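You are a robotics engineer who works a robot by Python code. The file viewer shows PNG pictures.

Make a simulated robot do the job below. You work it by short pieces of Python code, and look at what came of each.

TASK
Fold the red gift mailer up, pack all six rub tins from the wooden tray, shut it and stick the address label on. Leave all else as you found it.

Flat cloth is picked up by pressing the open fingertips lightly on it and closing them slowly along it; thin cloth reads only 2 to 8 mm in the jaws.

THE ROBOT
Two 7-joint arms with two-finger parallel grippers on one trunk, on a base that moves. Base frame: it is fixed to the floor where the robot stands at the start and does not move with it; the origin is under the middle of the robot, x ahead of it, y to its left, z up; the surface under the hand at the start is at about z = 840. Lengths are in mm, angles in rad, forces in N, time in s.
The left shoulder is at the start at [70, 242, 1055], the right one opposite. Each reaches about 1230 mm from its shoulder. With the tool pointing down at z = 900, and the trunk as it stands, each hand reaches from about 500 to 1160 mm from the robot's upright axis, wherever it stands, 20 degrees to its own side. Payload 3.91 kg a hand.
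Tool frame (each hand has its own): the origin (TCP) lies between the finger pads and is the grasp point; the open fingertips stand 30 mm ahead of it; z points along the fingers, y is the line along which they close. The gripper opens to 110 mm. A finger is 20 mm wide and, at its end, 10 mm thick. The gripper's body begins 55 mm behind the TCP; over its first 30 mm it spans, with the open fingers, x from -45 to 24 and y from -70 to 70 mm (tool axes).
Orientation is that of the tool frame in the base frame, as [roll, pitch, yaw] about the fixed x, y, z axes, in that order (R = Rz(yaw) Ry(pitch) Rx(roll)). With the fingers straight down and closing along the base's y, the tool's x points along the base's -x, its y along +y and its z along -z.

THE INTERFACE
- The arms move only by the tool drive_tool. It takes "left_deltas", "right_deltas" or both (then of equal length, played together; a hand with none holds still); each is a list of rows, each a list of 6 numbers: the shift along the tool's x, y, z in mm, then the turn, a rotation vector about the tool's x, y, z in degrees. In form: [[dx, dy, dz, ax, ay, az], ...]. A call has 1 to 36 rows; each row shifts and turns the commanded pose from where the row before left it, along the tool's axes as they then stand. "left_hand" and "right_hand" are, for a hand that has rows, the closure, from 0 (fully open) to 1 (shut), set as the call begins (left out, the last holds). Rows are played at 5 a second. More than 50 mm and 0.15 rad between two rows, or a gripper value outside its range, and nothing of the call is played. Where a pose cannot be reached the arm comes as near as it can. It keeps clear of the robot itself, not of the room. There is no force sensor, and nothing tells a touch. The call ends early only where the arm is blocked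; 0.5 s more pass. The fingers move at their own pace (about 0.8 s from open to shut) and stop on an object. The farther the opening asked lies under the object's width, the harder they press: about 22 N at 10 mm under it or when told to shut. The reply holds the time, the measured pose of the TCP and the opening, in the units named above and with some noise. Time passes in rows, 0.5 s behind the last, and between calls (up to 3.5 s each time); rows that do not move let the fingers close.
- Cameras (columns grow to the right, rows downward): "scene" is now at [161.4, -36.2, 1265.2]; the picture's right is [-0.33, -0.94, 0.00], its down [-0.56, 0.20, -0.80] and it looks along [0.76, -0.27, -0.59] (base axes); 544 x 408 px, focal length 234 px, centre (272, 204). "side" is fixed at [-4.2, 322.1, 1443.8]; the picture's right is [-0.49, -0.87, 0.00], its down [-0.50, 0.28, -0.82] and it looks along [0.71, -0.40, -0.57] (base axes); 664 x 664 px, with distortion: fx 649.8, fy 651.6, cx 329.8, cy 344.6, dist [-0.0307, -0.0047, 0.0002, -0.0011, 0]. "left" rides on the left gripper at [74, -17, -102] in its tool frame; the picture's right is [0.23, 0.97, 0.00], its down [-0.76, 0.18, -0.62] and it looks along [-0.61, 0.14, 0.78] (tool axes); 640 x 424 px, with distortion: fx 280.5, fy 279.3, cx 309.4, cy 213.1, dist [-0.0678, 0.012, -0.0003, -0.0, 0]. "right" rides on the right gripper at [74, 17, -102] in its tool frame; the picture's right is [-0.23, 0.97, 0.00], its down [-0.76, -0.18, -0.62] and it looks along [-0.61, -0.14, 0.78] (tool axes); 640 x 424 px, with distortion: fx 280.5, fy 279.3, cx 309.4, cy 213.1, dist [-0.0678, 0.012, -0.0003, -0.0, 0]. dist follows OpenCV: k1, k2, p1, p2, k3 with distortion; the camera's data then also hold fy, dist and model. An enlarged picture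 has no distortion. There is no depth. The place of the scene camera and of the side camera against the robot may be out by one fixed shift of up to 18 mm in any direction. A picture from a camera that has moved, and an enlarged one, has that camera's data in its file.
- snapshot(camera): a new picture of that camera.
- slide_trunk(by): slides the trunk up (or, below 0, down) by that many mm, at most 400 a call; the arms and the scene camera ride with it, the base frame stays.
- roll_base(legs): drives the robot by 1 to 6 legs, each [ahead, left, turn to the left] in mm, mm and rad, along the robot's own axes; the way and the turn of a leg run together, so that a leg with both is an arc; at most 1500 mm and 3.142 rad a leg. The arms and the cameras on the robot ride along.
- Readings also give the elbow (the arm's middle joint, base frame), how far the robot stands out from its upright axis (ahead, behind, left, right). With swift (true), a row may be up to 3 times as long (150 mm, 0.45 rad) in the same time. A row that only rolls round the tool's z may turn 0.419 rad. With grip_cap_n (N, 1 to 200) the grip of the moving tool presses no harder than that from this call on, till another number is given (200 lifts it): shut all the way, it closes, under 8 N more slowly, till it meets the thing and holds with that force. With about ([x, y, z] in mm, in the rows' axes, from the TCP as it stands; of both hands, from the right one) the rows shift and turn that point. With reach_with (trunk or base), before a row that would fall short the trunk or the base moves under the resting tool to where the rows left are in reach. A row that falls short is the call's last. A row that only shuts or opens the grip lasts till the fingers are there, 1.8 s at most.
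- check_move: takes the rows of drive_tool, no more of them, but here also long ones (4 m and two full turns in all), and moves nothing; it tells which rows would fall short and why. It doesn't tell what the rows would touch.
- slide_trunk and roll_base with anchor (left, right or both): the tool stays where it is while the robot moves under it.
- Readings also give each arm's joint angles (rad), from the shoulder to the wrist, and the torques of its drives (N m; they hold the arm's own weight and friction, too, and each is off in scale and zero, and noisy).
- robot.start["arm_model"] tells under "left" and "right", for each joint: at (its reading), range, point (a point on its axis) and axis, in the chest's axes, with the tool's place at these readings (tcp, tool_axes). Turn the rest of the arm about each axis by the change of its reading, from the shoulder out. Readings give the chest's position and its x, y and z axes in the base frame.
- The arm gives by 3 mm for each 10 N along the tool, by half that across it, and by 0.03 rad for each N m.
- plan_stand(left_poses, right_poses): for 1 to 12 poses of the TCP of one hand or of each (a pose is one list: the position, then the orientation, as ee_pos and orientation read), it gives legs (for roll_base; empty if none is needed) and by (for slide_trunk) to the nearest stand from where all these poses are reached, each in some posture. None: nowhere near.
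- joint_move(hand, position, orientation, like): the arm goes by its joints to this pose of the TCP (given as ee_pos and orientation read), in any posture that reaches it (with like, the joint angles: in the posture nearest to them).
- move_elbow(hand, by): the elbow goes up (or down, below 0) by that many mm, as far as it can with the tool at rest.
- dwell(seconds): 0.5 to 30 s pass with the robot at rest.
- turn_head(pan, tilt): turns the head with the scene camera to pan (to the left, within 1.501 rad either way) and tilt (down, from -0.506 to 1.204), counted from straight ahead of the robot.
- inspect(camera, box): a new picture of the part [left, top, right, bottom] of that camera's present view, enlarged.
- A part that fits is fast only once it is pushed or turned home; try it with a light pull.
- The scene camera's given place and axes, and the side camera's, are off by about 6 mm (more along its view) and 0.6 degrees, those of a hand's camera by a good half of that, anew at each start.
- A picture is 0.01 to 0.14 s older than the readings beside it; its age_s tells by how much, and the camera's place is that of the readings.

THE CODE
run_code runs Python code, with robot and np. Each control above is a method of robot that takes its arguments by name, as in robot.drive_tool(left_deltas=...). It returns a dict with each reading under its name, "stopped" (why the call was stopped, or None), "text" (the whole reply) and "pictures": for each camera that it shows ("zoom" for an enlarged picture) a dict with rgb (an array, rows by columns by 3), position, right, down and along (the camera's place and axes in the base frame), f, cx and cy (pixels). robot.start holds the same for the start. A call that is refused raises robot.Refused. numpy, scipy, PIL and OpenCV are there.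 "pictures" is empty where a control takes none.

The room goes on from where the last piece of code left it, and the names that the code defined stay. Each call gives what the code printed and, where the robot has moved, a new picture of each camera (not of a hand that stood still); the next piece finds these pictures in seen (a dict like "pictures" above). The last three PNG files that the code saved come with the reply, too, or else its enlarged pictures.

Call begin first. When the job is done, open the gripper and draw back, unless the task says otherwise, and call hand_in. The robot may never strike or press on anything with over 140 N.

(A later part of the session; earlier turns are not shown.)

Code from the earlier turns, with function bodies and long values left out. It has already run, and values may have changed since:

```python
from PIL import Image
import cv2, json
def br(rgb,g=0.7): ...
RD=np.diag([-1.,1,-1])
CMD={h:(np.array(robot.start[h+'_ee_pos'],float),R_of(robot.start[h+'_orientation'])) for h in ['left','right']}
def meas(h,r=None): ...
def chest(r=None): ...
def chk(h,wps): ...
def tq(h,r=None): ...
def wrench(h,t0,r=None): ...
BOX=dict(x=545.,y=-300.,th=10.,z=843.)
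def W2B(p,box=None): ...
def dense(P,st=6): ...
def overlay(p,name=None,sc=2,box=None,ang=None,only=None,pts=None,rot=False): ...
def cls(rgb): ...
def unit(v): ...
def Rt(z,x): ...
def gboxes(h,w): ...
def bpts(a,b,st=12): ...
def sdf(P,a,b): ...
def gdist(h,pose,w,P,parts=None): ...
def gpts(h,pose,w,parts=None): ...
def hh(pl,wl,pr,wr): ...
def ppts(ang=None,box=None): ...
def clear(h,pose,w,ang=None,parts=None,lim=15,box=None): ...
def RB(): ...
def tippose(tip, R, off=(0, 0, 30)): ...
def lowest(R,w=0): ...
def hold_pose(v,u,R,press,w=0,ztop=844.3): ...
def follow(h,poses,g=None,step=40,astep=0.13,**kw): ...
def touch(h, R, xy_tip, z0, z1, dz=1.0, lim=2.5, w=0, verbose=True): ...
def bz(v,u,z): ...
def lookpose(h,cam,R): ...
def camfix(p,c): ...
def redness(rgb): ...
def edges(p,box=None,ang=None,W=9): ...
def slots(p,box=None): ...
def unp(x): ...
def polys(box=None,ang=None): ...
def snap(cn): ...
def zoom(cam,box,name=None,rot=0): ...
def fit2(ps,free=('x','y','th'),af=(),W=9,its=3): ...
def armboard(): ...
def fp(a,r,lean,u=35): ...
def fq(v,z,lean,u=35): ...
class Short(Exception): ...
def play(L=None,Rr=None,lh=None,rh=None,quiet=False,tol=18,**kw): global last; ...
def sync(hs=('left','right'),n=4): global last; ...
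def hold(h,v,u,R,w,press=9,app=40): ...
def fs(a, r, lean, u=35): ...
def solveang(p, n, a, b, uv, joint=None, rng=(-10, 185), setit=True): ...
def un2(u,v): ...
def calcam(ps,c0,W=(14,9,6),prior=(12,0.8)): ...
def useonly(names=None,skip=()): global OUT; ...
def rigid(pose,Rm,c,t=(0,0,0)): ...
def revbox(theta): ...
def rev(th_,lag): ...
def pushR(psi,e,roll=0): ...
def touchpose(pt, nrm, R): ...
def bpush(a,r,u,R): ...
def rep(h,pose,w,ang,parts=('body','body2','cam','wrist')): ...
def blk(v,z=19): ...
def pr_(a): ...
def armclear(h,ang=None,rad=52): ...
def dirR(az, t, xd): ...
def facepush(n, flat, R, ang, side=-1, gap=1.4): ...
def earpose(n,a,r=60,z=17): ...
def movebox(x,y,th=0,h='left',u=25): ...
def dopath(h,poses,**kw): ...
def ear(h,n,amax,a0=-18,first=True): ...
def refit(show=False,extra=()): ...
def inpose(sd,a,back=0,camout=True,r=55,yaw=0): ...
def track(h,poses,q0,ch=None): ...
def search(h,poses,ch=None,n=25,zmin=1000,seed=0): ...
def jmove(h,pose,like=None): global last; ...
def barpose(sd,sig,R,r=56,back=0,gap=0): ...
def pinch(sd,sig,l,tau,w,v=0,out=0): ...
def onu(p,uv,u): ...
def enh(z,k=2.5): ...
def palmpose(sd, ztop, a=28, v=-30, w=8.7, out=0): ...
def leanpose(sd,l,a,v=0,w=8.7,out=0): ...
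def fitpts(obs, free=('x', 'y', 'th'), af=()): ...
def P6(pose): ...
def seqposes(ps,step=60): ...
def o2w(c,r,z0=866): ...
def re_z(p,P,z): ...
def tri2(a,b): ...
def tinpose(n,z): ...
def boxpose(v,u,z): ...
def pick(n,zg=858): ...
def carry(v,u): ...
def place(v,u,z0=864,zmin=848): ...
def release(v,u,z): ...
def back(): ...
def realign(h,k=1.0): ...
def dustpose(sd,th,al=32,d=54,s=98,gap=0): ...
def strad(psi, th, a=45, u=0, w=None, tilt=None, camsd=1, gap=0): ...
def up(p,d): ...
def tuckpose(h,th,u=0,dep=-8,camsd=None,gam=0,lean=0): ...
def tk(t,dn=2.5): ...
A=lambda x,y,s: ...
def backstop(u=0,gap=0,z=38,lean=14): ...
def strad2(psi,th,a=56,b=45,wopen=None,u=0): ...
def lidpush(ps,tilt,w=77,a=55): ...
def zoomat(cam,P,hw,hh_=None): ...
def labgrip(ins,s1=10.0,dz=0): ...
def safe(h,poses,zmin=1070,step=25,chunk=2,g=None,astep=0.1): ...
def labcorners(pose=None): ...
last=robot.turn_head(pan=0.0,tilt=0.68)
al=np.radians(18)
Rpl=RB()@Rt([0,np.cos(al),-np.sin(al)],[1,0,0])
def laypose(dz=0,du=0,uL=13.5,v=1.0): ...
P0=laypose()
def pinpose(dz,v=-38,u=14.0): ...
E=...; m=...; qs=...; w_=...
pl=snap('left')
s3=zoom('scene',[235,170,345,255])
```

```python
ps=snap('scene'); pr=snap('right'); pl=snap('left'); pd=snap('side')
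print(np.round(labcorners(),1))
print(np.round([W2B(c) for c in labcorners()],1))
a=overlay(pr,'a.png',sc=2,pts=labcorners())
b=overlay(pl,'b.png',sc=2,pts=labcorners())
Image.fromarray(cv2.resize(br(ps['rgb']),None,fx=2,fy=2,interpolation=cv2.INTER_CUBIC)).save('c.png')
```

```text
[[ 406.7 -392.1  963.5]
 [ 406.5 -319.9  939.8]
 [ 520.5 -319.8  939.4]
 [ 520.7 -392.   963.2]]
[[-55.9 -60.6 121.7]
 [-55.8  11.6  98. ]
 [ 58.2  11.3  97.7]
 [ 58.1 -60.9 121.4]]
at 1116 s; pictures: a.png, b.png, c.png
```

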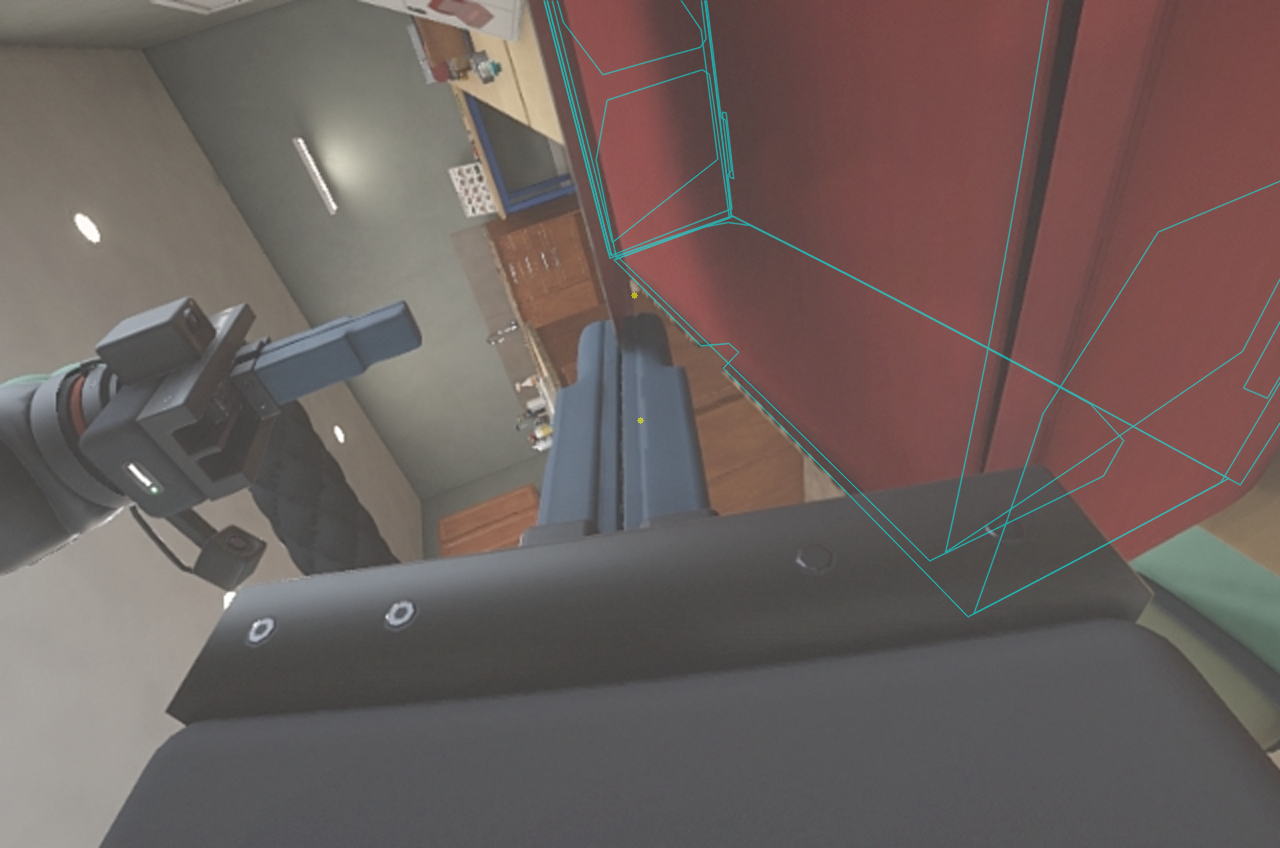

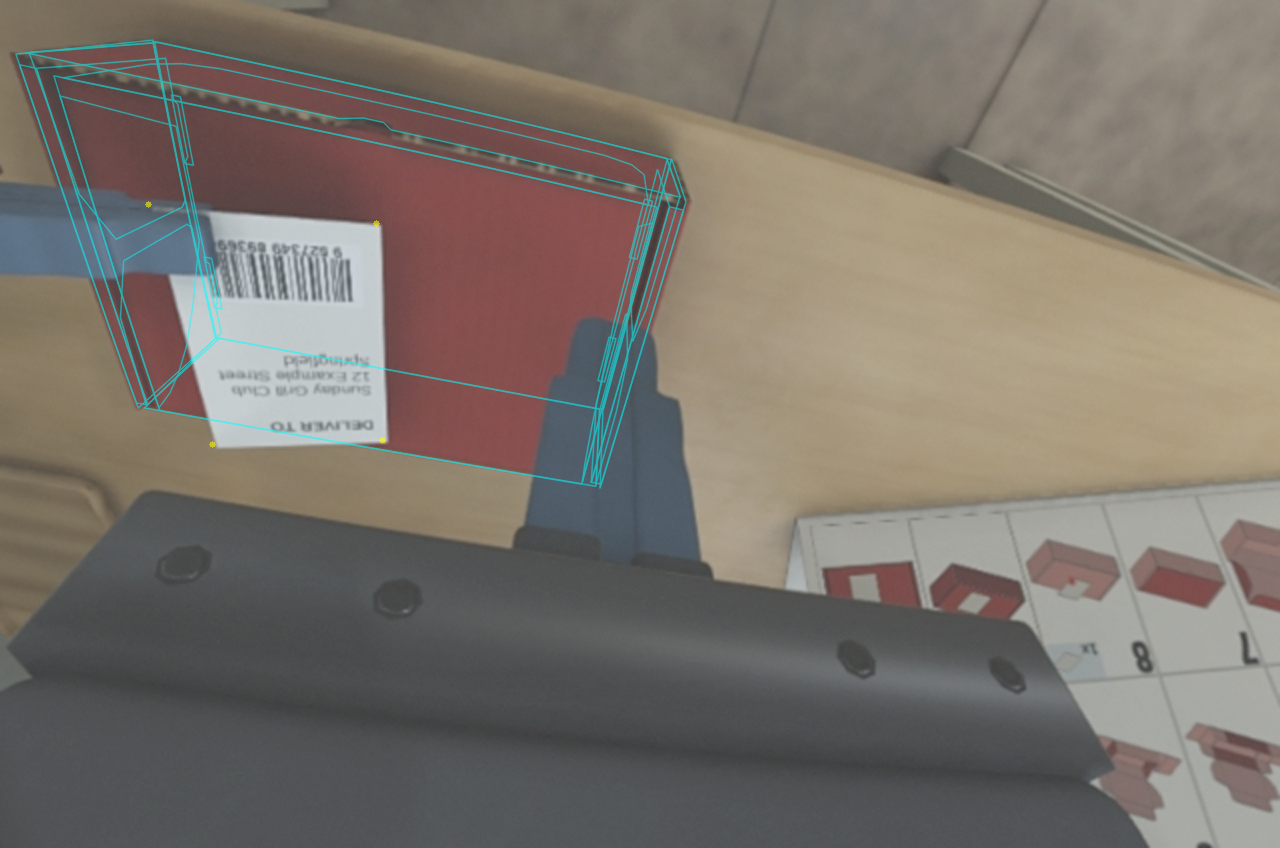

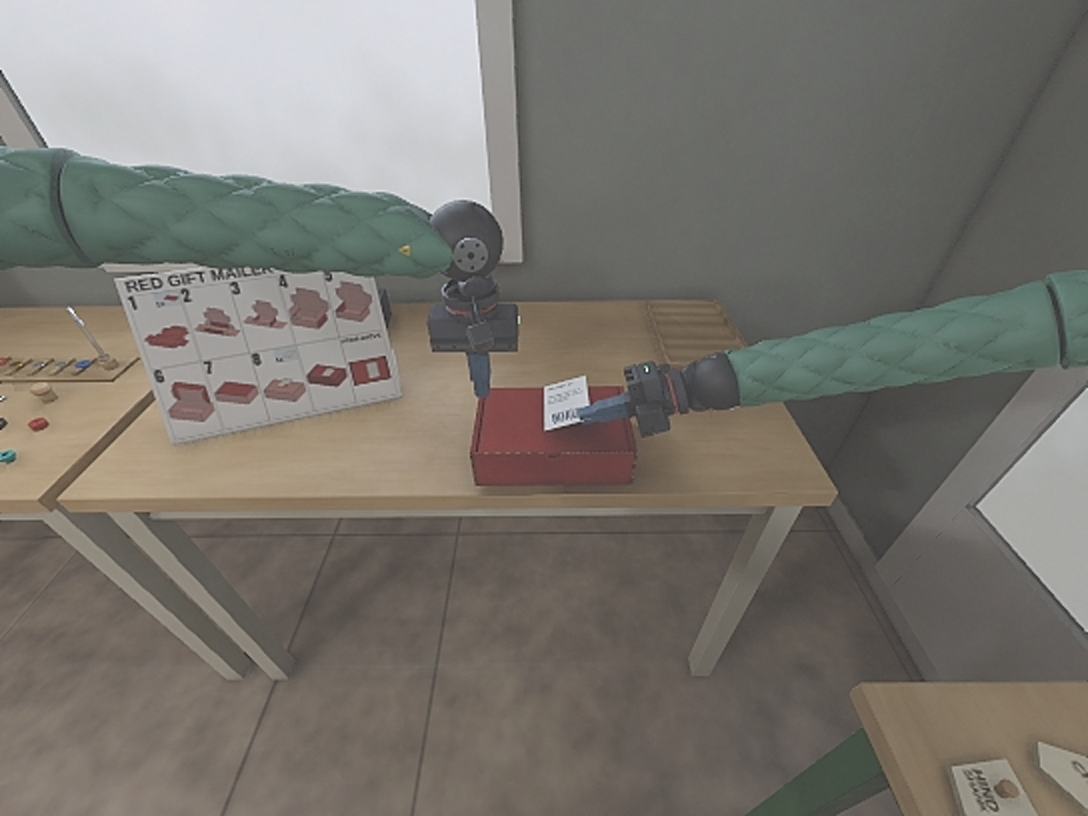

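```python
z=zoom('scene',[120,160,210,215])
Image.fromarray(br(z['rgb'])).save('a.png')
print(z['rgb'].shape)
```

```text
(408, 544, 3)
at 1116 s; pictures: a.png
```

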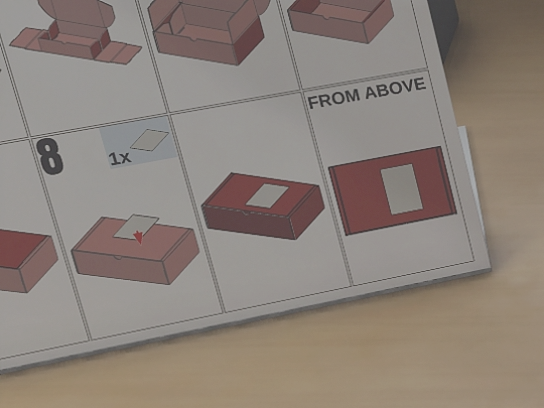

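```python
safe('right',[laypose(10,-2)],step=4)
t0r=tq('right')
safe('right',[laypose(4,-1)],step=3); print(wrench('right',t0r))
safe('right',[laypose(0.5,0)],step=2); print(wrench('right',t0r))
print(np.round([W2B(c) for c in labcorners()],1))
pr=snap('right'); pl=snap('left')
a=overlay(pr,'a.png',sc=2,only=[],pts=labcorners())
z=zoomat('left',bz(0,-40,925),130); overlay(z,'b.png',sc=2,only=[],pts=labcorners())
z=zoom('scene',[255,175,345,240]); overlay(z,'c.png',sc=2,only=[],pts=labcorners())
```

```text
right [ 418.1 -401.7  956.2] err [0.6 0.7 0.1] [-0.2  0.2 -0.1] w 0.0 elbow [168.7, -933.0, 1285.8]
right [ 418.  -401.1  949.4] err [ 0.5  0.3 -0.7] [-0.2  0.2 -0.1] w 0.0 elbow [166.9, -932.0, 1282.9]
[-1.  -0.6 -0.1]
right [ 416.1 -400.4  945.5] err [-1.4  0.  -1.1] [-0.2  0.1 -0.1] w 0.0 elbow [166.8, -931.9, 1277.1]
[ 0.6 -0.7  0.1]
[[-57.4 -58.7 100.4]
 [-57.3  13.5  76.7]
 [ 56.7  13.2  76.6]
 [ 56.6 -59.  100.3]]
at 1119 s; pictures: scene, right, side, a.png, b.png, c.png
```

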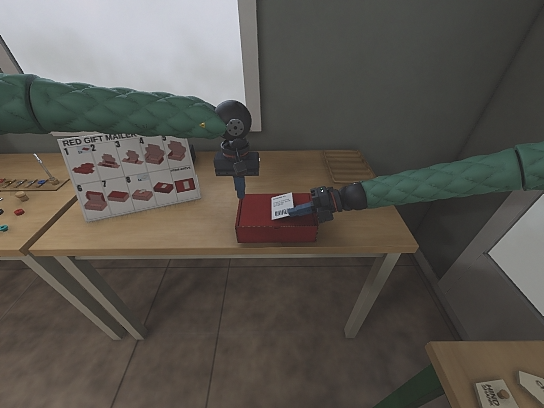

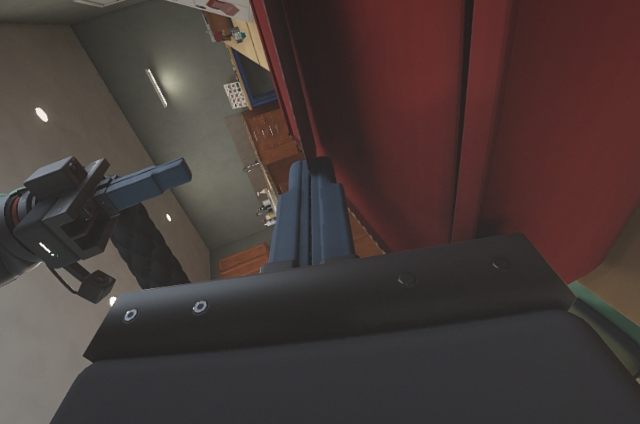

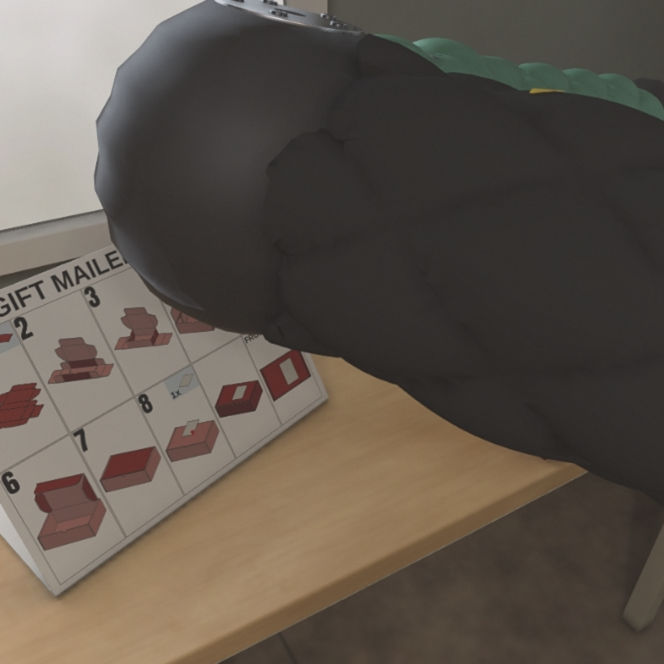

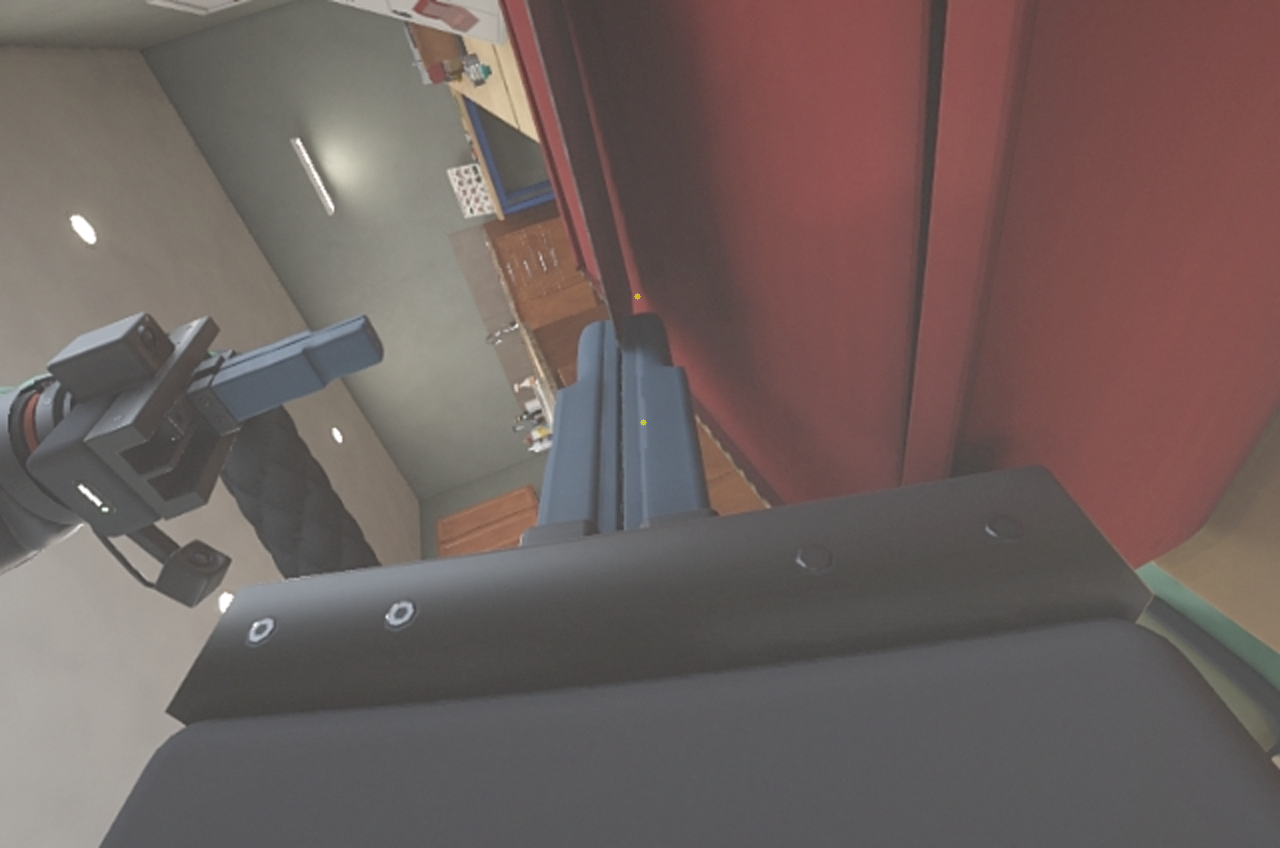

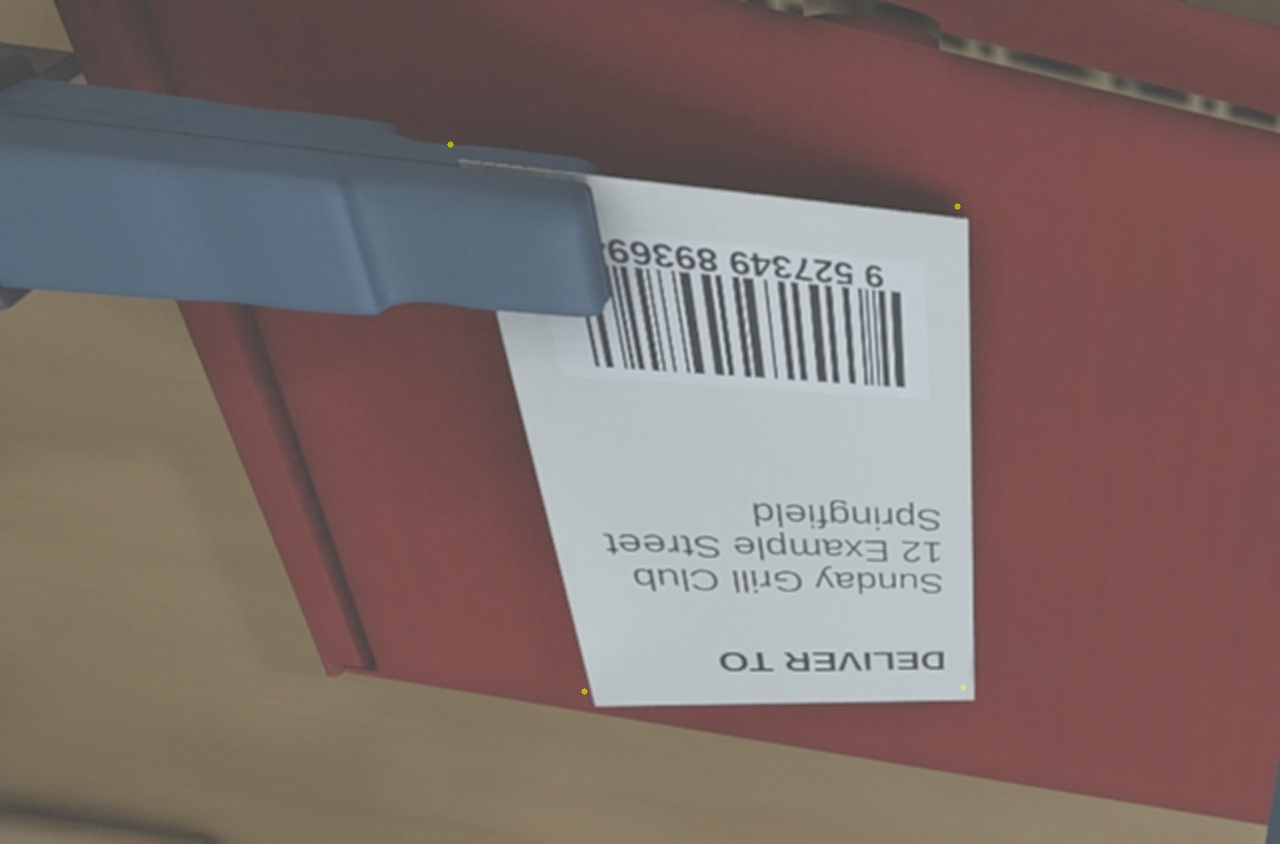

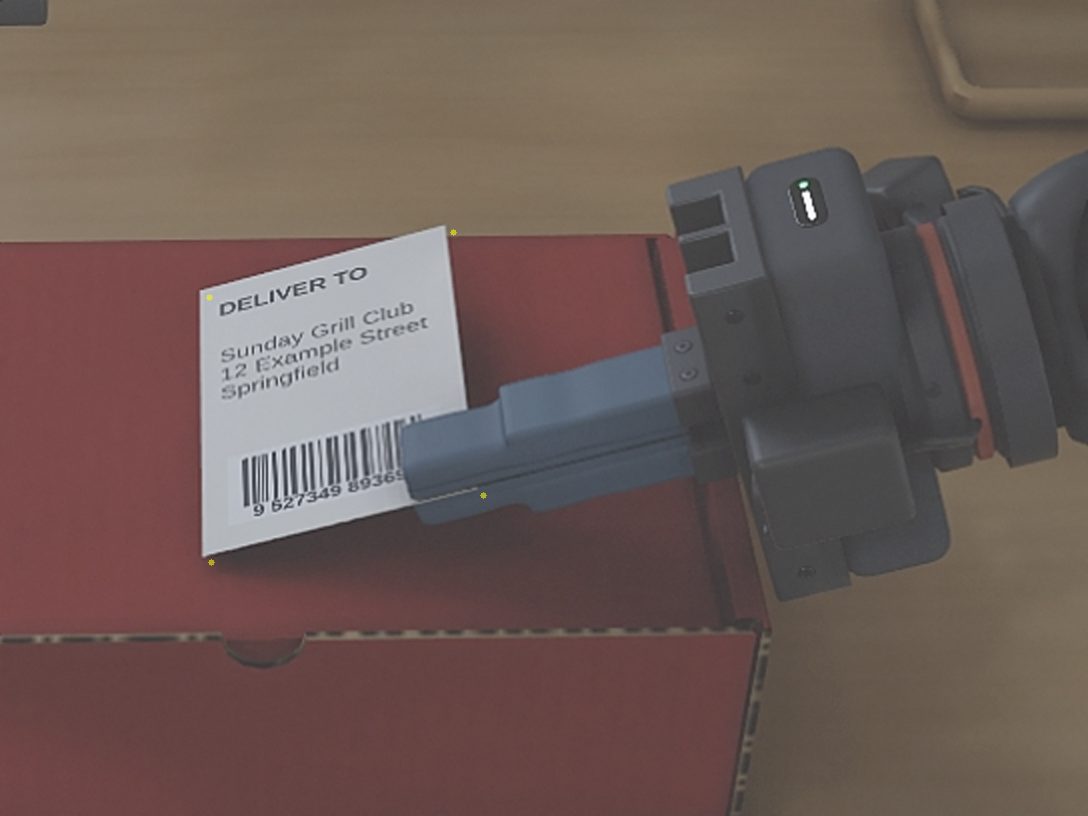

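```python
safe('left',[pinpose(70,-38,30)],step=25)
safe('left',[pinpose(25,-38,15)],step=15)
safe('left',[pinpose(10,-38,15)],step=5)
t0l=tq('left'); t0r=tq('right')
z=zoom('scene',[255,175,345,240]); overlay(z,'c.png',sc=2,only=[],pts=labcorners())
z=zoomat('left',bz(-20,0,925),150); overlay(z,'b.png',sc=2,only=[],pts=labcorners())
```

```text
left [ 424.1 -302.8 1018.5] err [-0.2 -1.4 -0.5] [ 0.3  0.  -0.2] w 0.0 elbow [247.6, 157.6, 1328.1]
left [ 424.8 -316.8  973.2] err [ 0.5 -0.4 -0.8] [ 0.1  0.  -0.2] w 0.0 elbow [261.4, 139.7, 1303.4]
left [ 423.5 -317.   957.4] err [-0.8 -0.6 -1.6] [ 0.1  0.  -0.2] w 0.0 elbow [264.3, 143.0, 1292.9]
at 1124 s; pictures: scene, left, side, c.png, b.png
```

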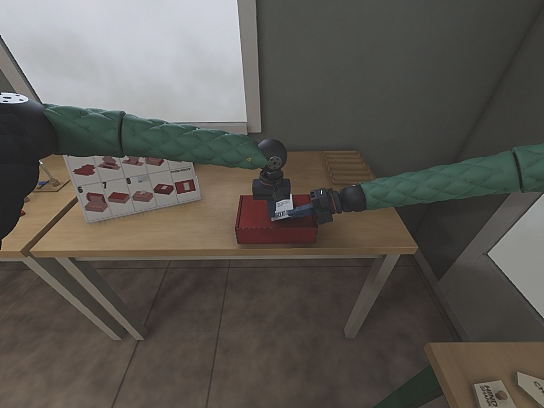

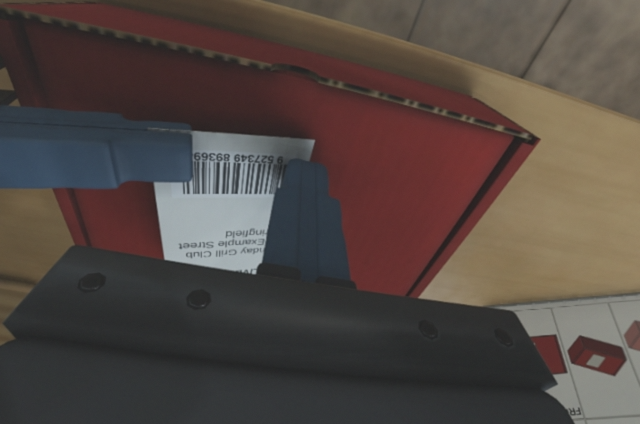

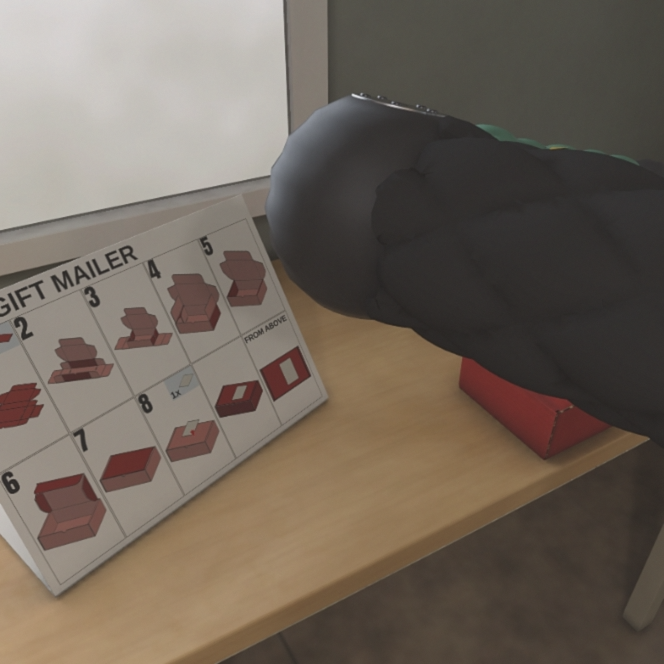

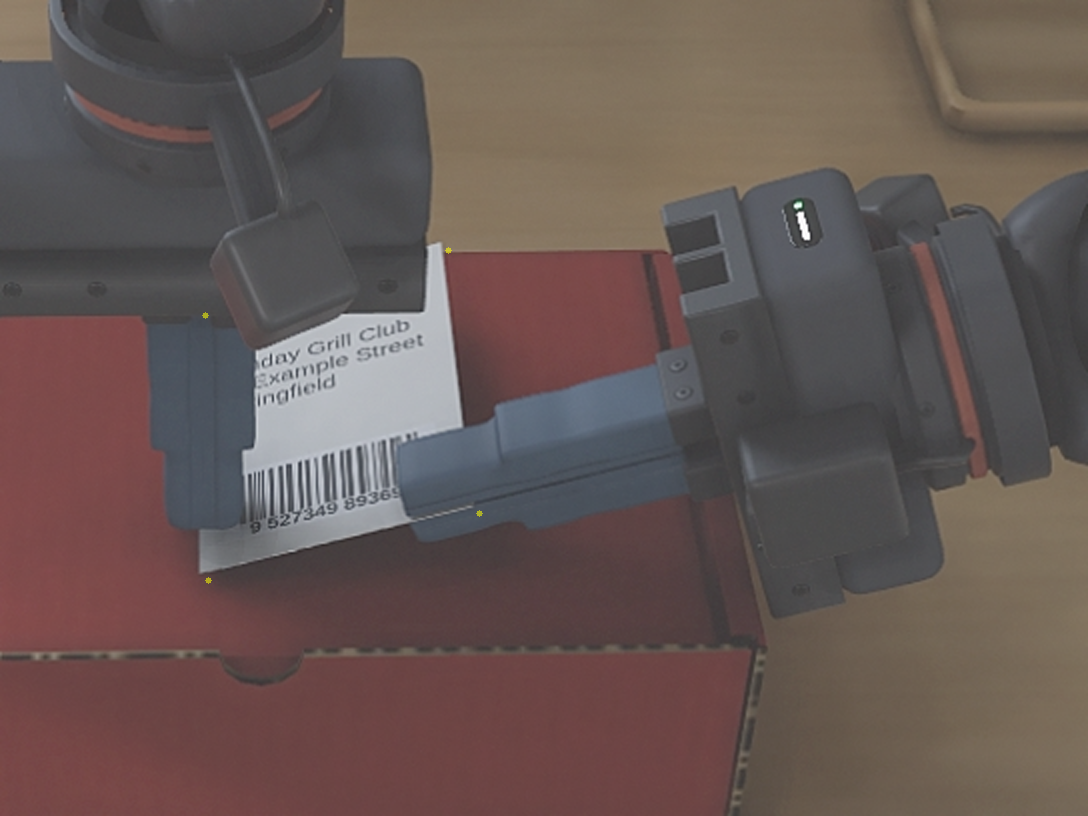

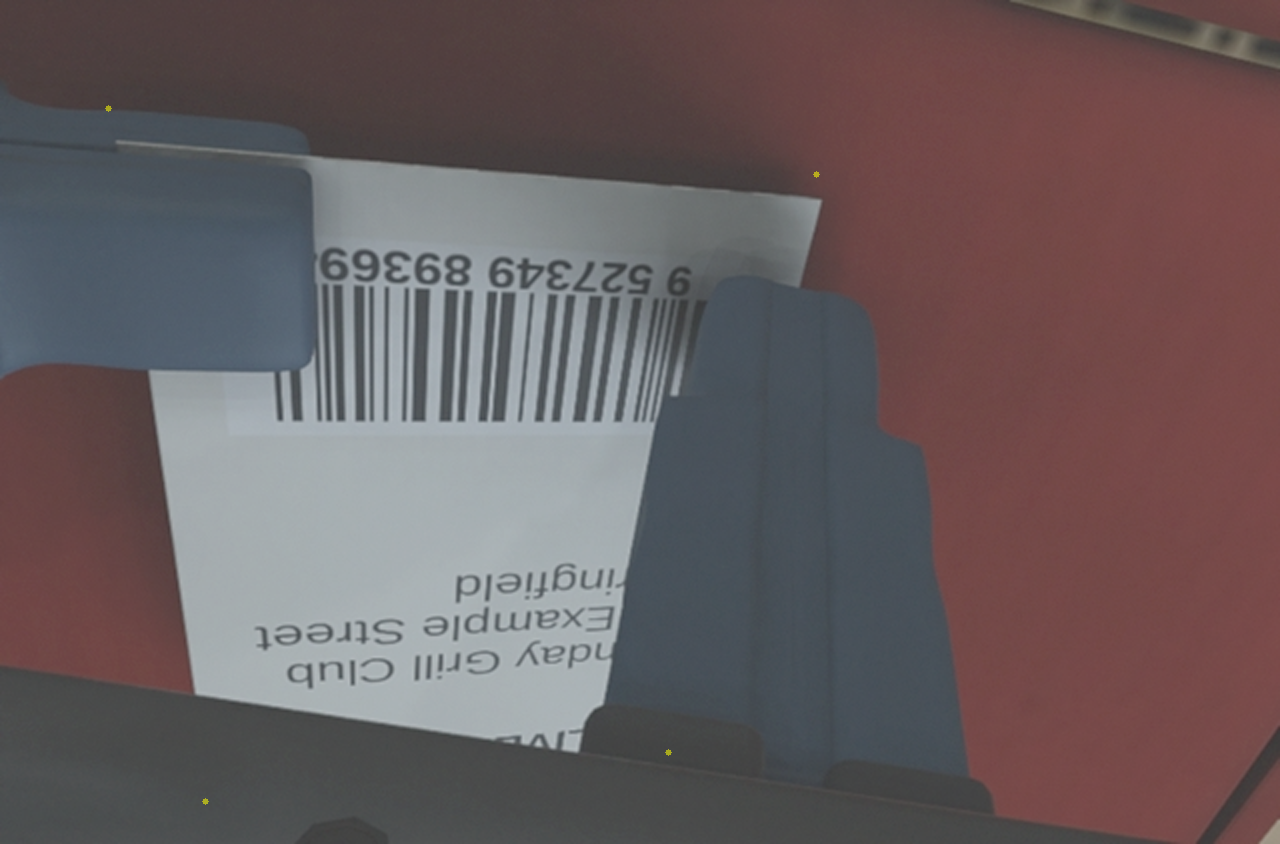

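```python
for dz in [7,5,3,1,-1,-2.5,-4]:
    play(L=[pinpose(dz,-38,15)],quiet=True)
    F=wrench('left',t0l); Fr=wrench('right',t0r)
    print(dz,np.round(meas('left')[0],1),F,Fr,np.round(meas('right')[0],1))
    if F[2]>5: break
z=zoom('scene',[255,175,345,240]); overlay(z,'c.png',sc=2,only=[],pts=labcorners())
z=zoomat('left',bz(-20,0,925),150); overlay(z,'b.png',sc=2,only=[],pts=labcorners())
```

```text
7 [ 423.8 -317.2  955.2] [0.2 0.1 0.5] [-0.4 -1.9 -0.5] [ 415.9 -400.2  945.5]
5 [ 423.5 -317.6  952.4] [ 0.4 -0.1 -0.3] [ 0.6  0.1 -0.8] [ 415.9 -400.2  945.5]
3 [ 423.8 -317.3  952.3] [-0.1 -0.6  3.7] [-0.   0.6 -2.5] [ 415.8 -400.2  945.2]
1 [ 425.3 -317.9  950.6] [-0.5 -0.   6.7] [ 0.4 -0.4 -3.7] [ 415.8 -400.2  945. ]
at 1126 s; pictures: scene, left, side, c.png, b.png
```

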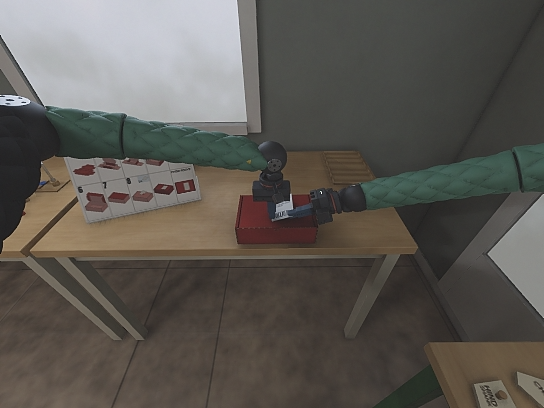

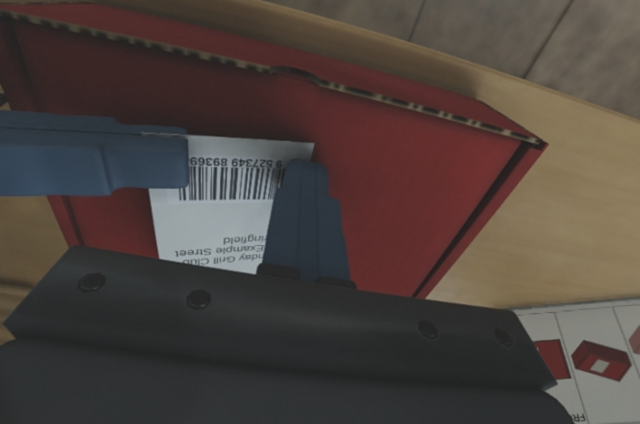

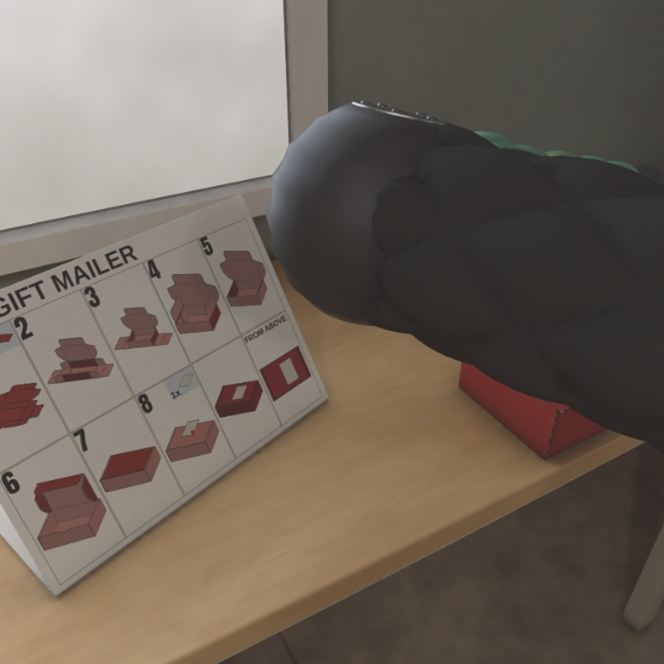

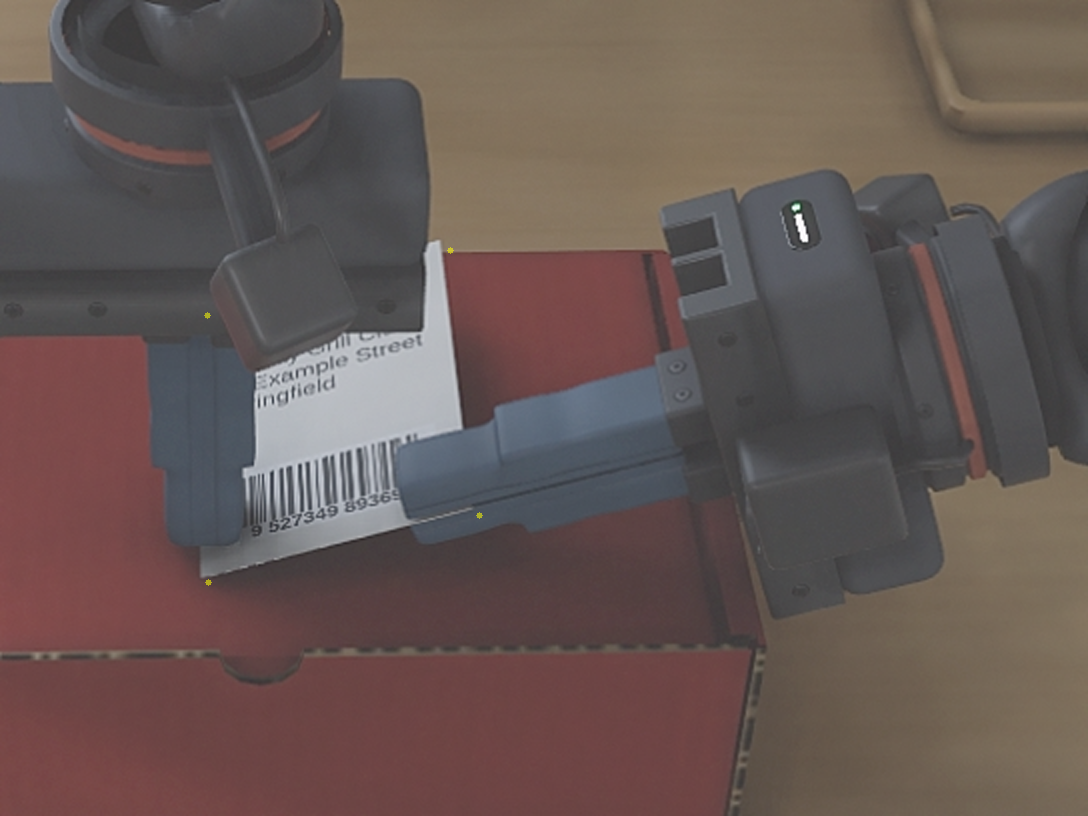

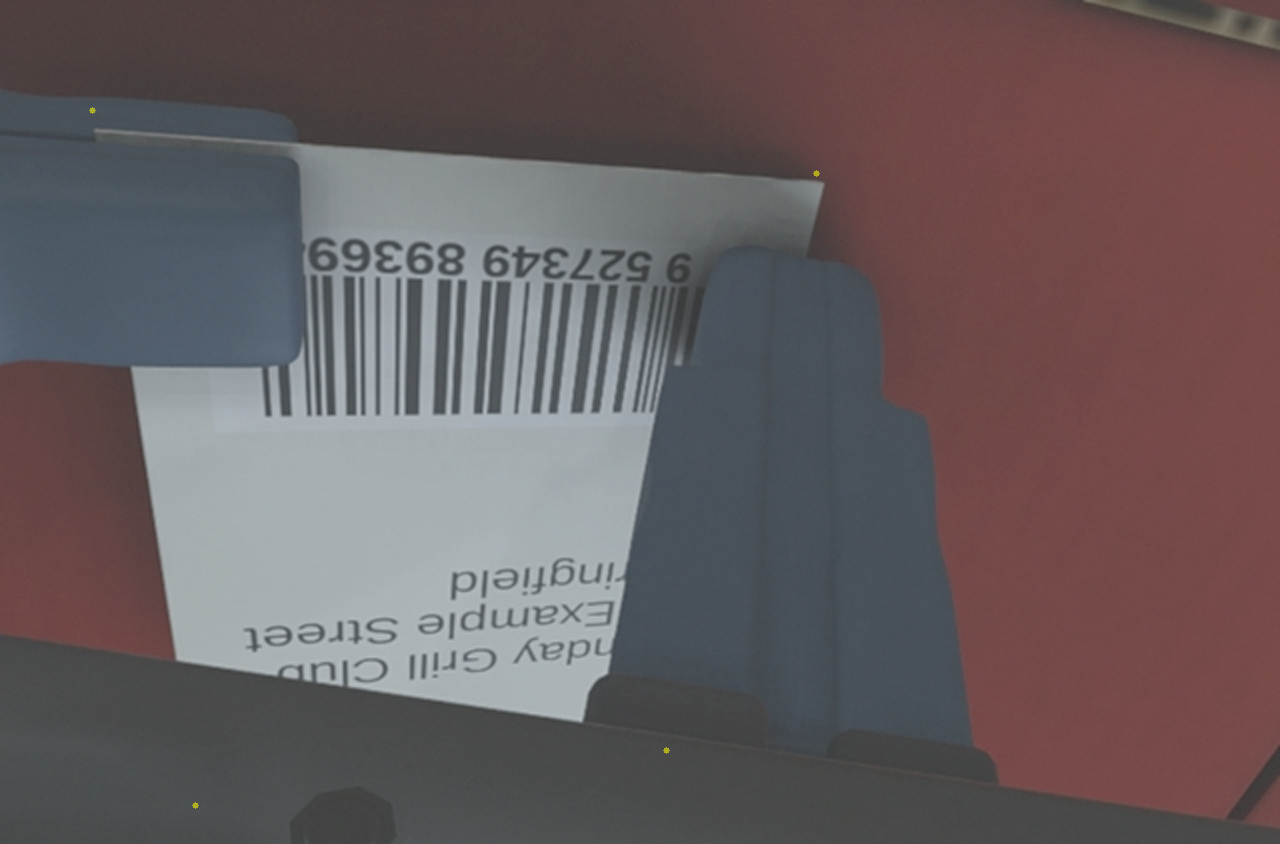

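```python
play(Rr=[CMD['right']]*4,rh=1-6/110)
print(wrench('left',t0l),wrench('right',t0r))
for dz in [0,-1.5,-3]:
    play(L=[pinpose(dz,-38,15)],quiet=True)
    F=wrench('left',t0l); Fr=wrench('right',t0r)
    print(dz,np.round(meas('left')[0],1),F,Fr,np.round(meas('right')[0],1))
    if F[2]>5: break
z=zoom('scene',[255,175,345,240]); overlay(z,'c.png',sc=2,only=[],pts=labcorners())
z=zoomat('left',bz(-20,0,925),150); overlay(z,'b.png',sc=2,only=[],pts=labcorners())
```

```text
right [ 416.2 -400.1  945.6] err [-1.3  0.3 -1. ] [0.1 0.2 0. ] w 6.0
[0.2 0.4 3. ] [ 0.9  2.  -1.6]
0 [ 423.9 -316.3  949.8] [-0.4 -0.2  4.7] [ 0.3  0.9 -1.2] [ 416.2 -400.1  945.6]
-1.5 [ 422.6 -317.3  949.4] [ 1.2 -1.   8.3] [-0.1  0.3 -2.7] [ 415.8 -400.2  945.4]
at 1129 s; pictures: scene, right, side, c.png, b.png
```

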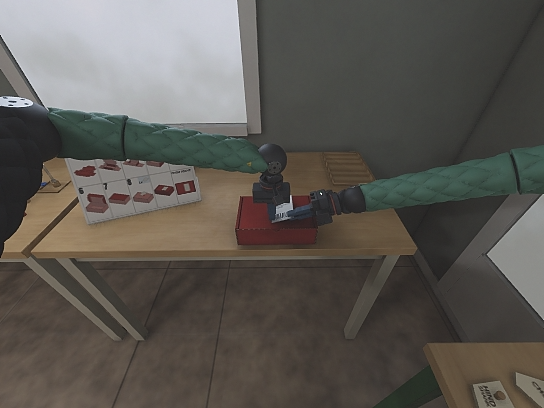

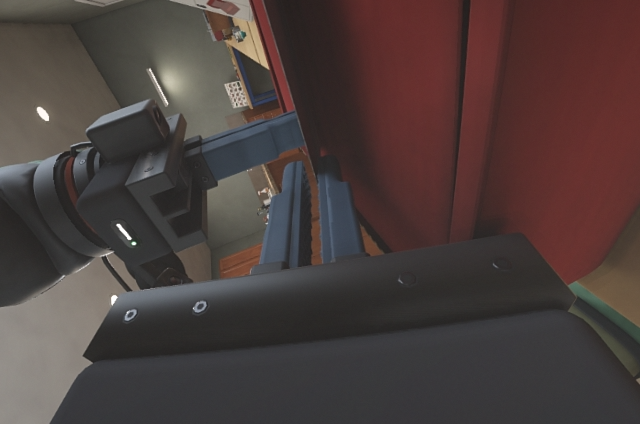

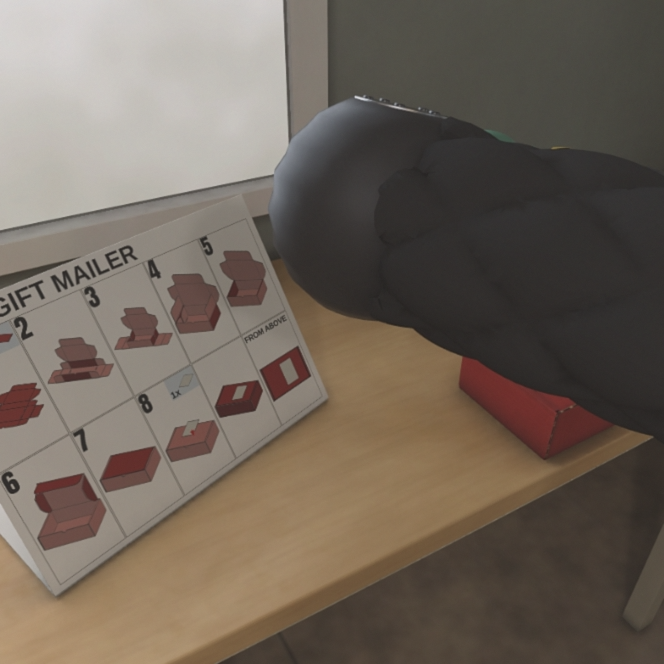

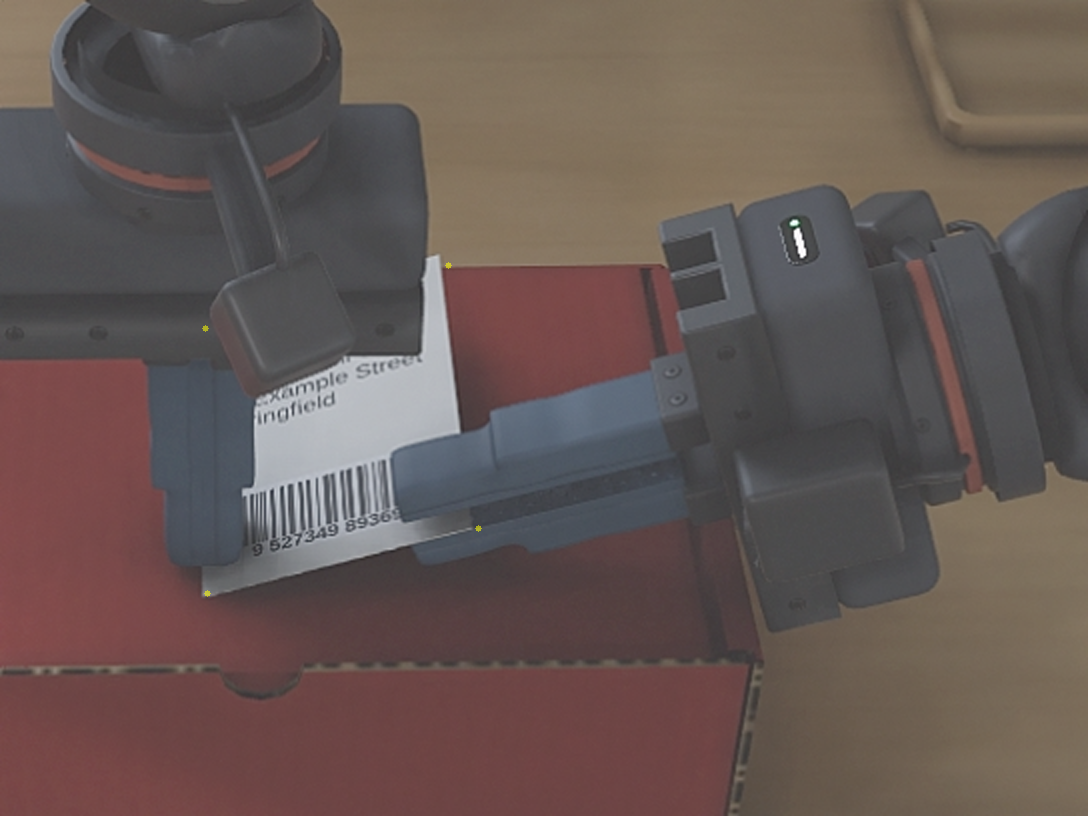

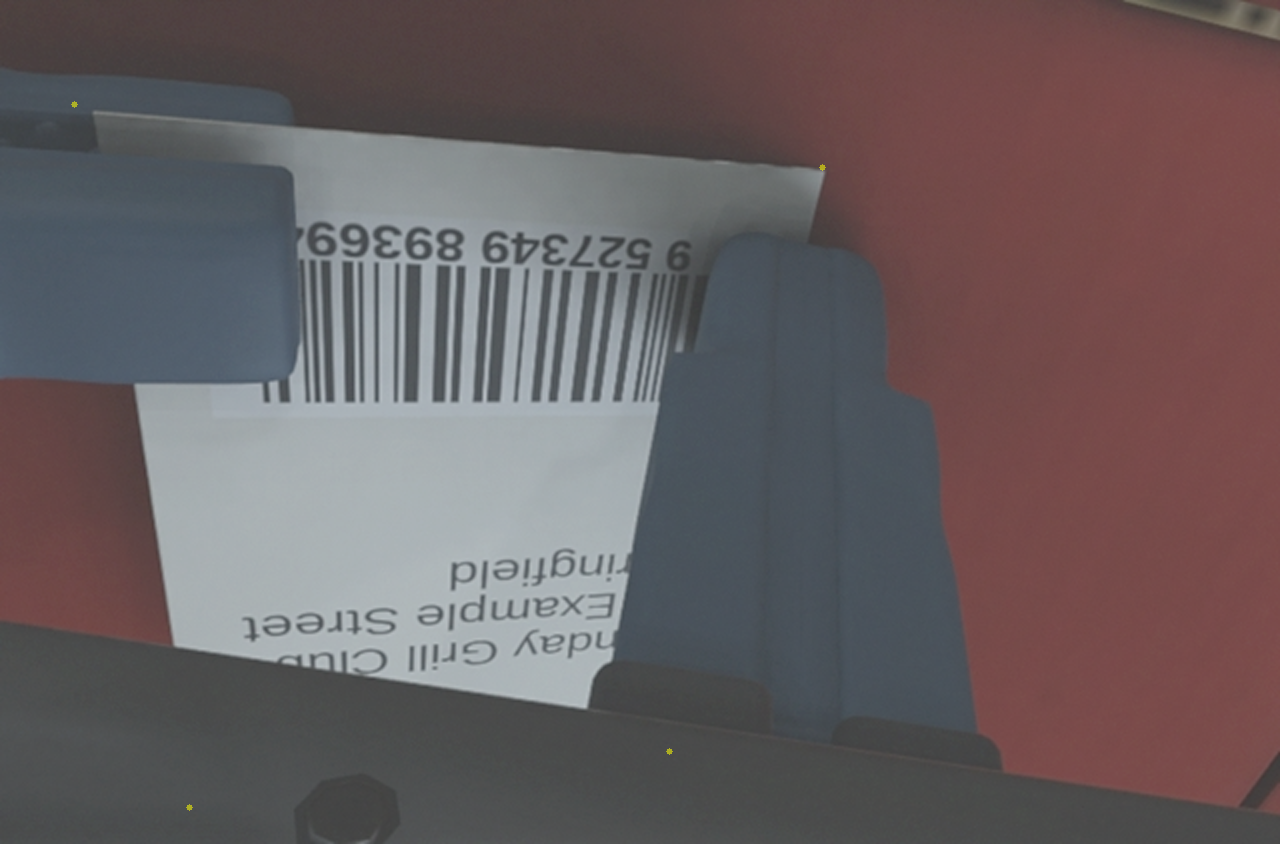

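```python
safe('right',[laypose(1.5,-10)],step=2,chunk=6)
print(wrench('left',t0l),wrench('right',t0r))
z=zoom('scene',[255,175,345,240]); overlay(z,'c.png',sc=2,only=[],pts=labcorners(laypose(0,0)))
z=zoomat('left',bz(-20,0,925),150); overlay(z,'b.png',sc=2,only=[],pts=labcorners(laypose(0,0)))
```

```text
right [ 417.9 -410.1  946.9] err [ 0.3  0.3 -0.7] [0.1 0.2 0. ] w 6.1 elbow [167.0, -934.9, 1279.3]
[ 0.2 -0.6  7.4] [ 0.5  1.6 -1.2]
at 1130 s; pictures: scene, right, side, c.png, b.png
```

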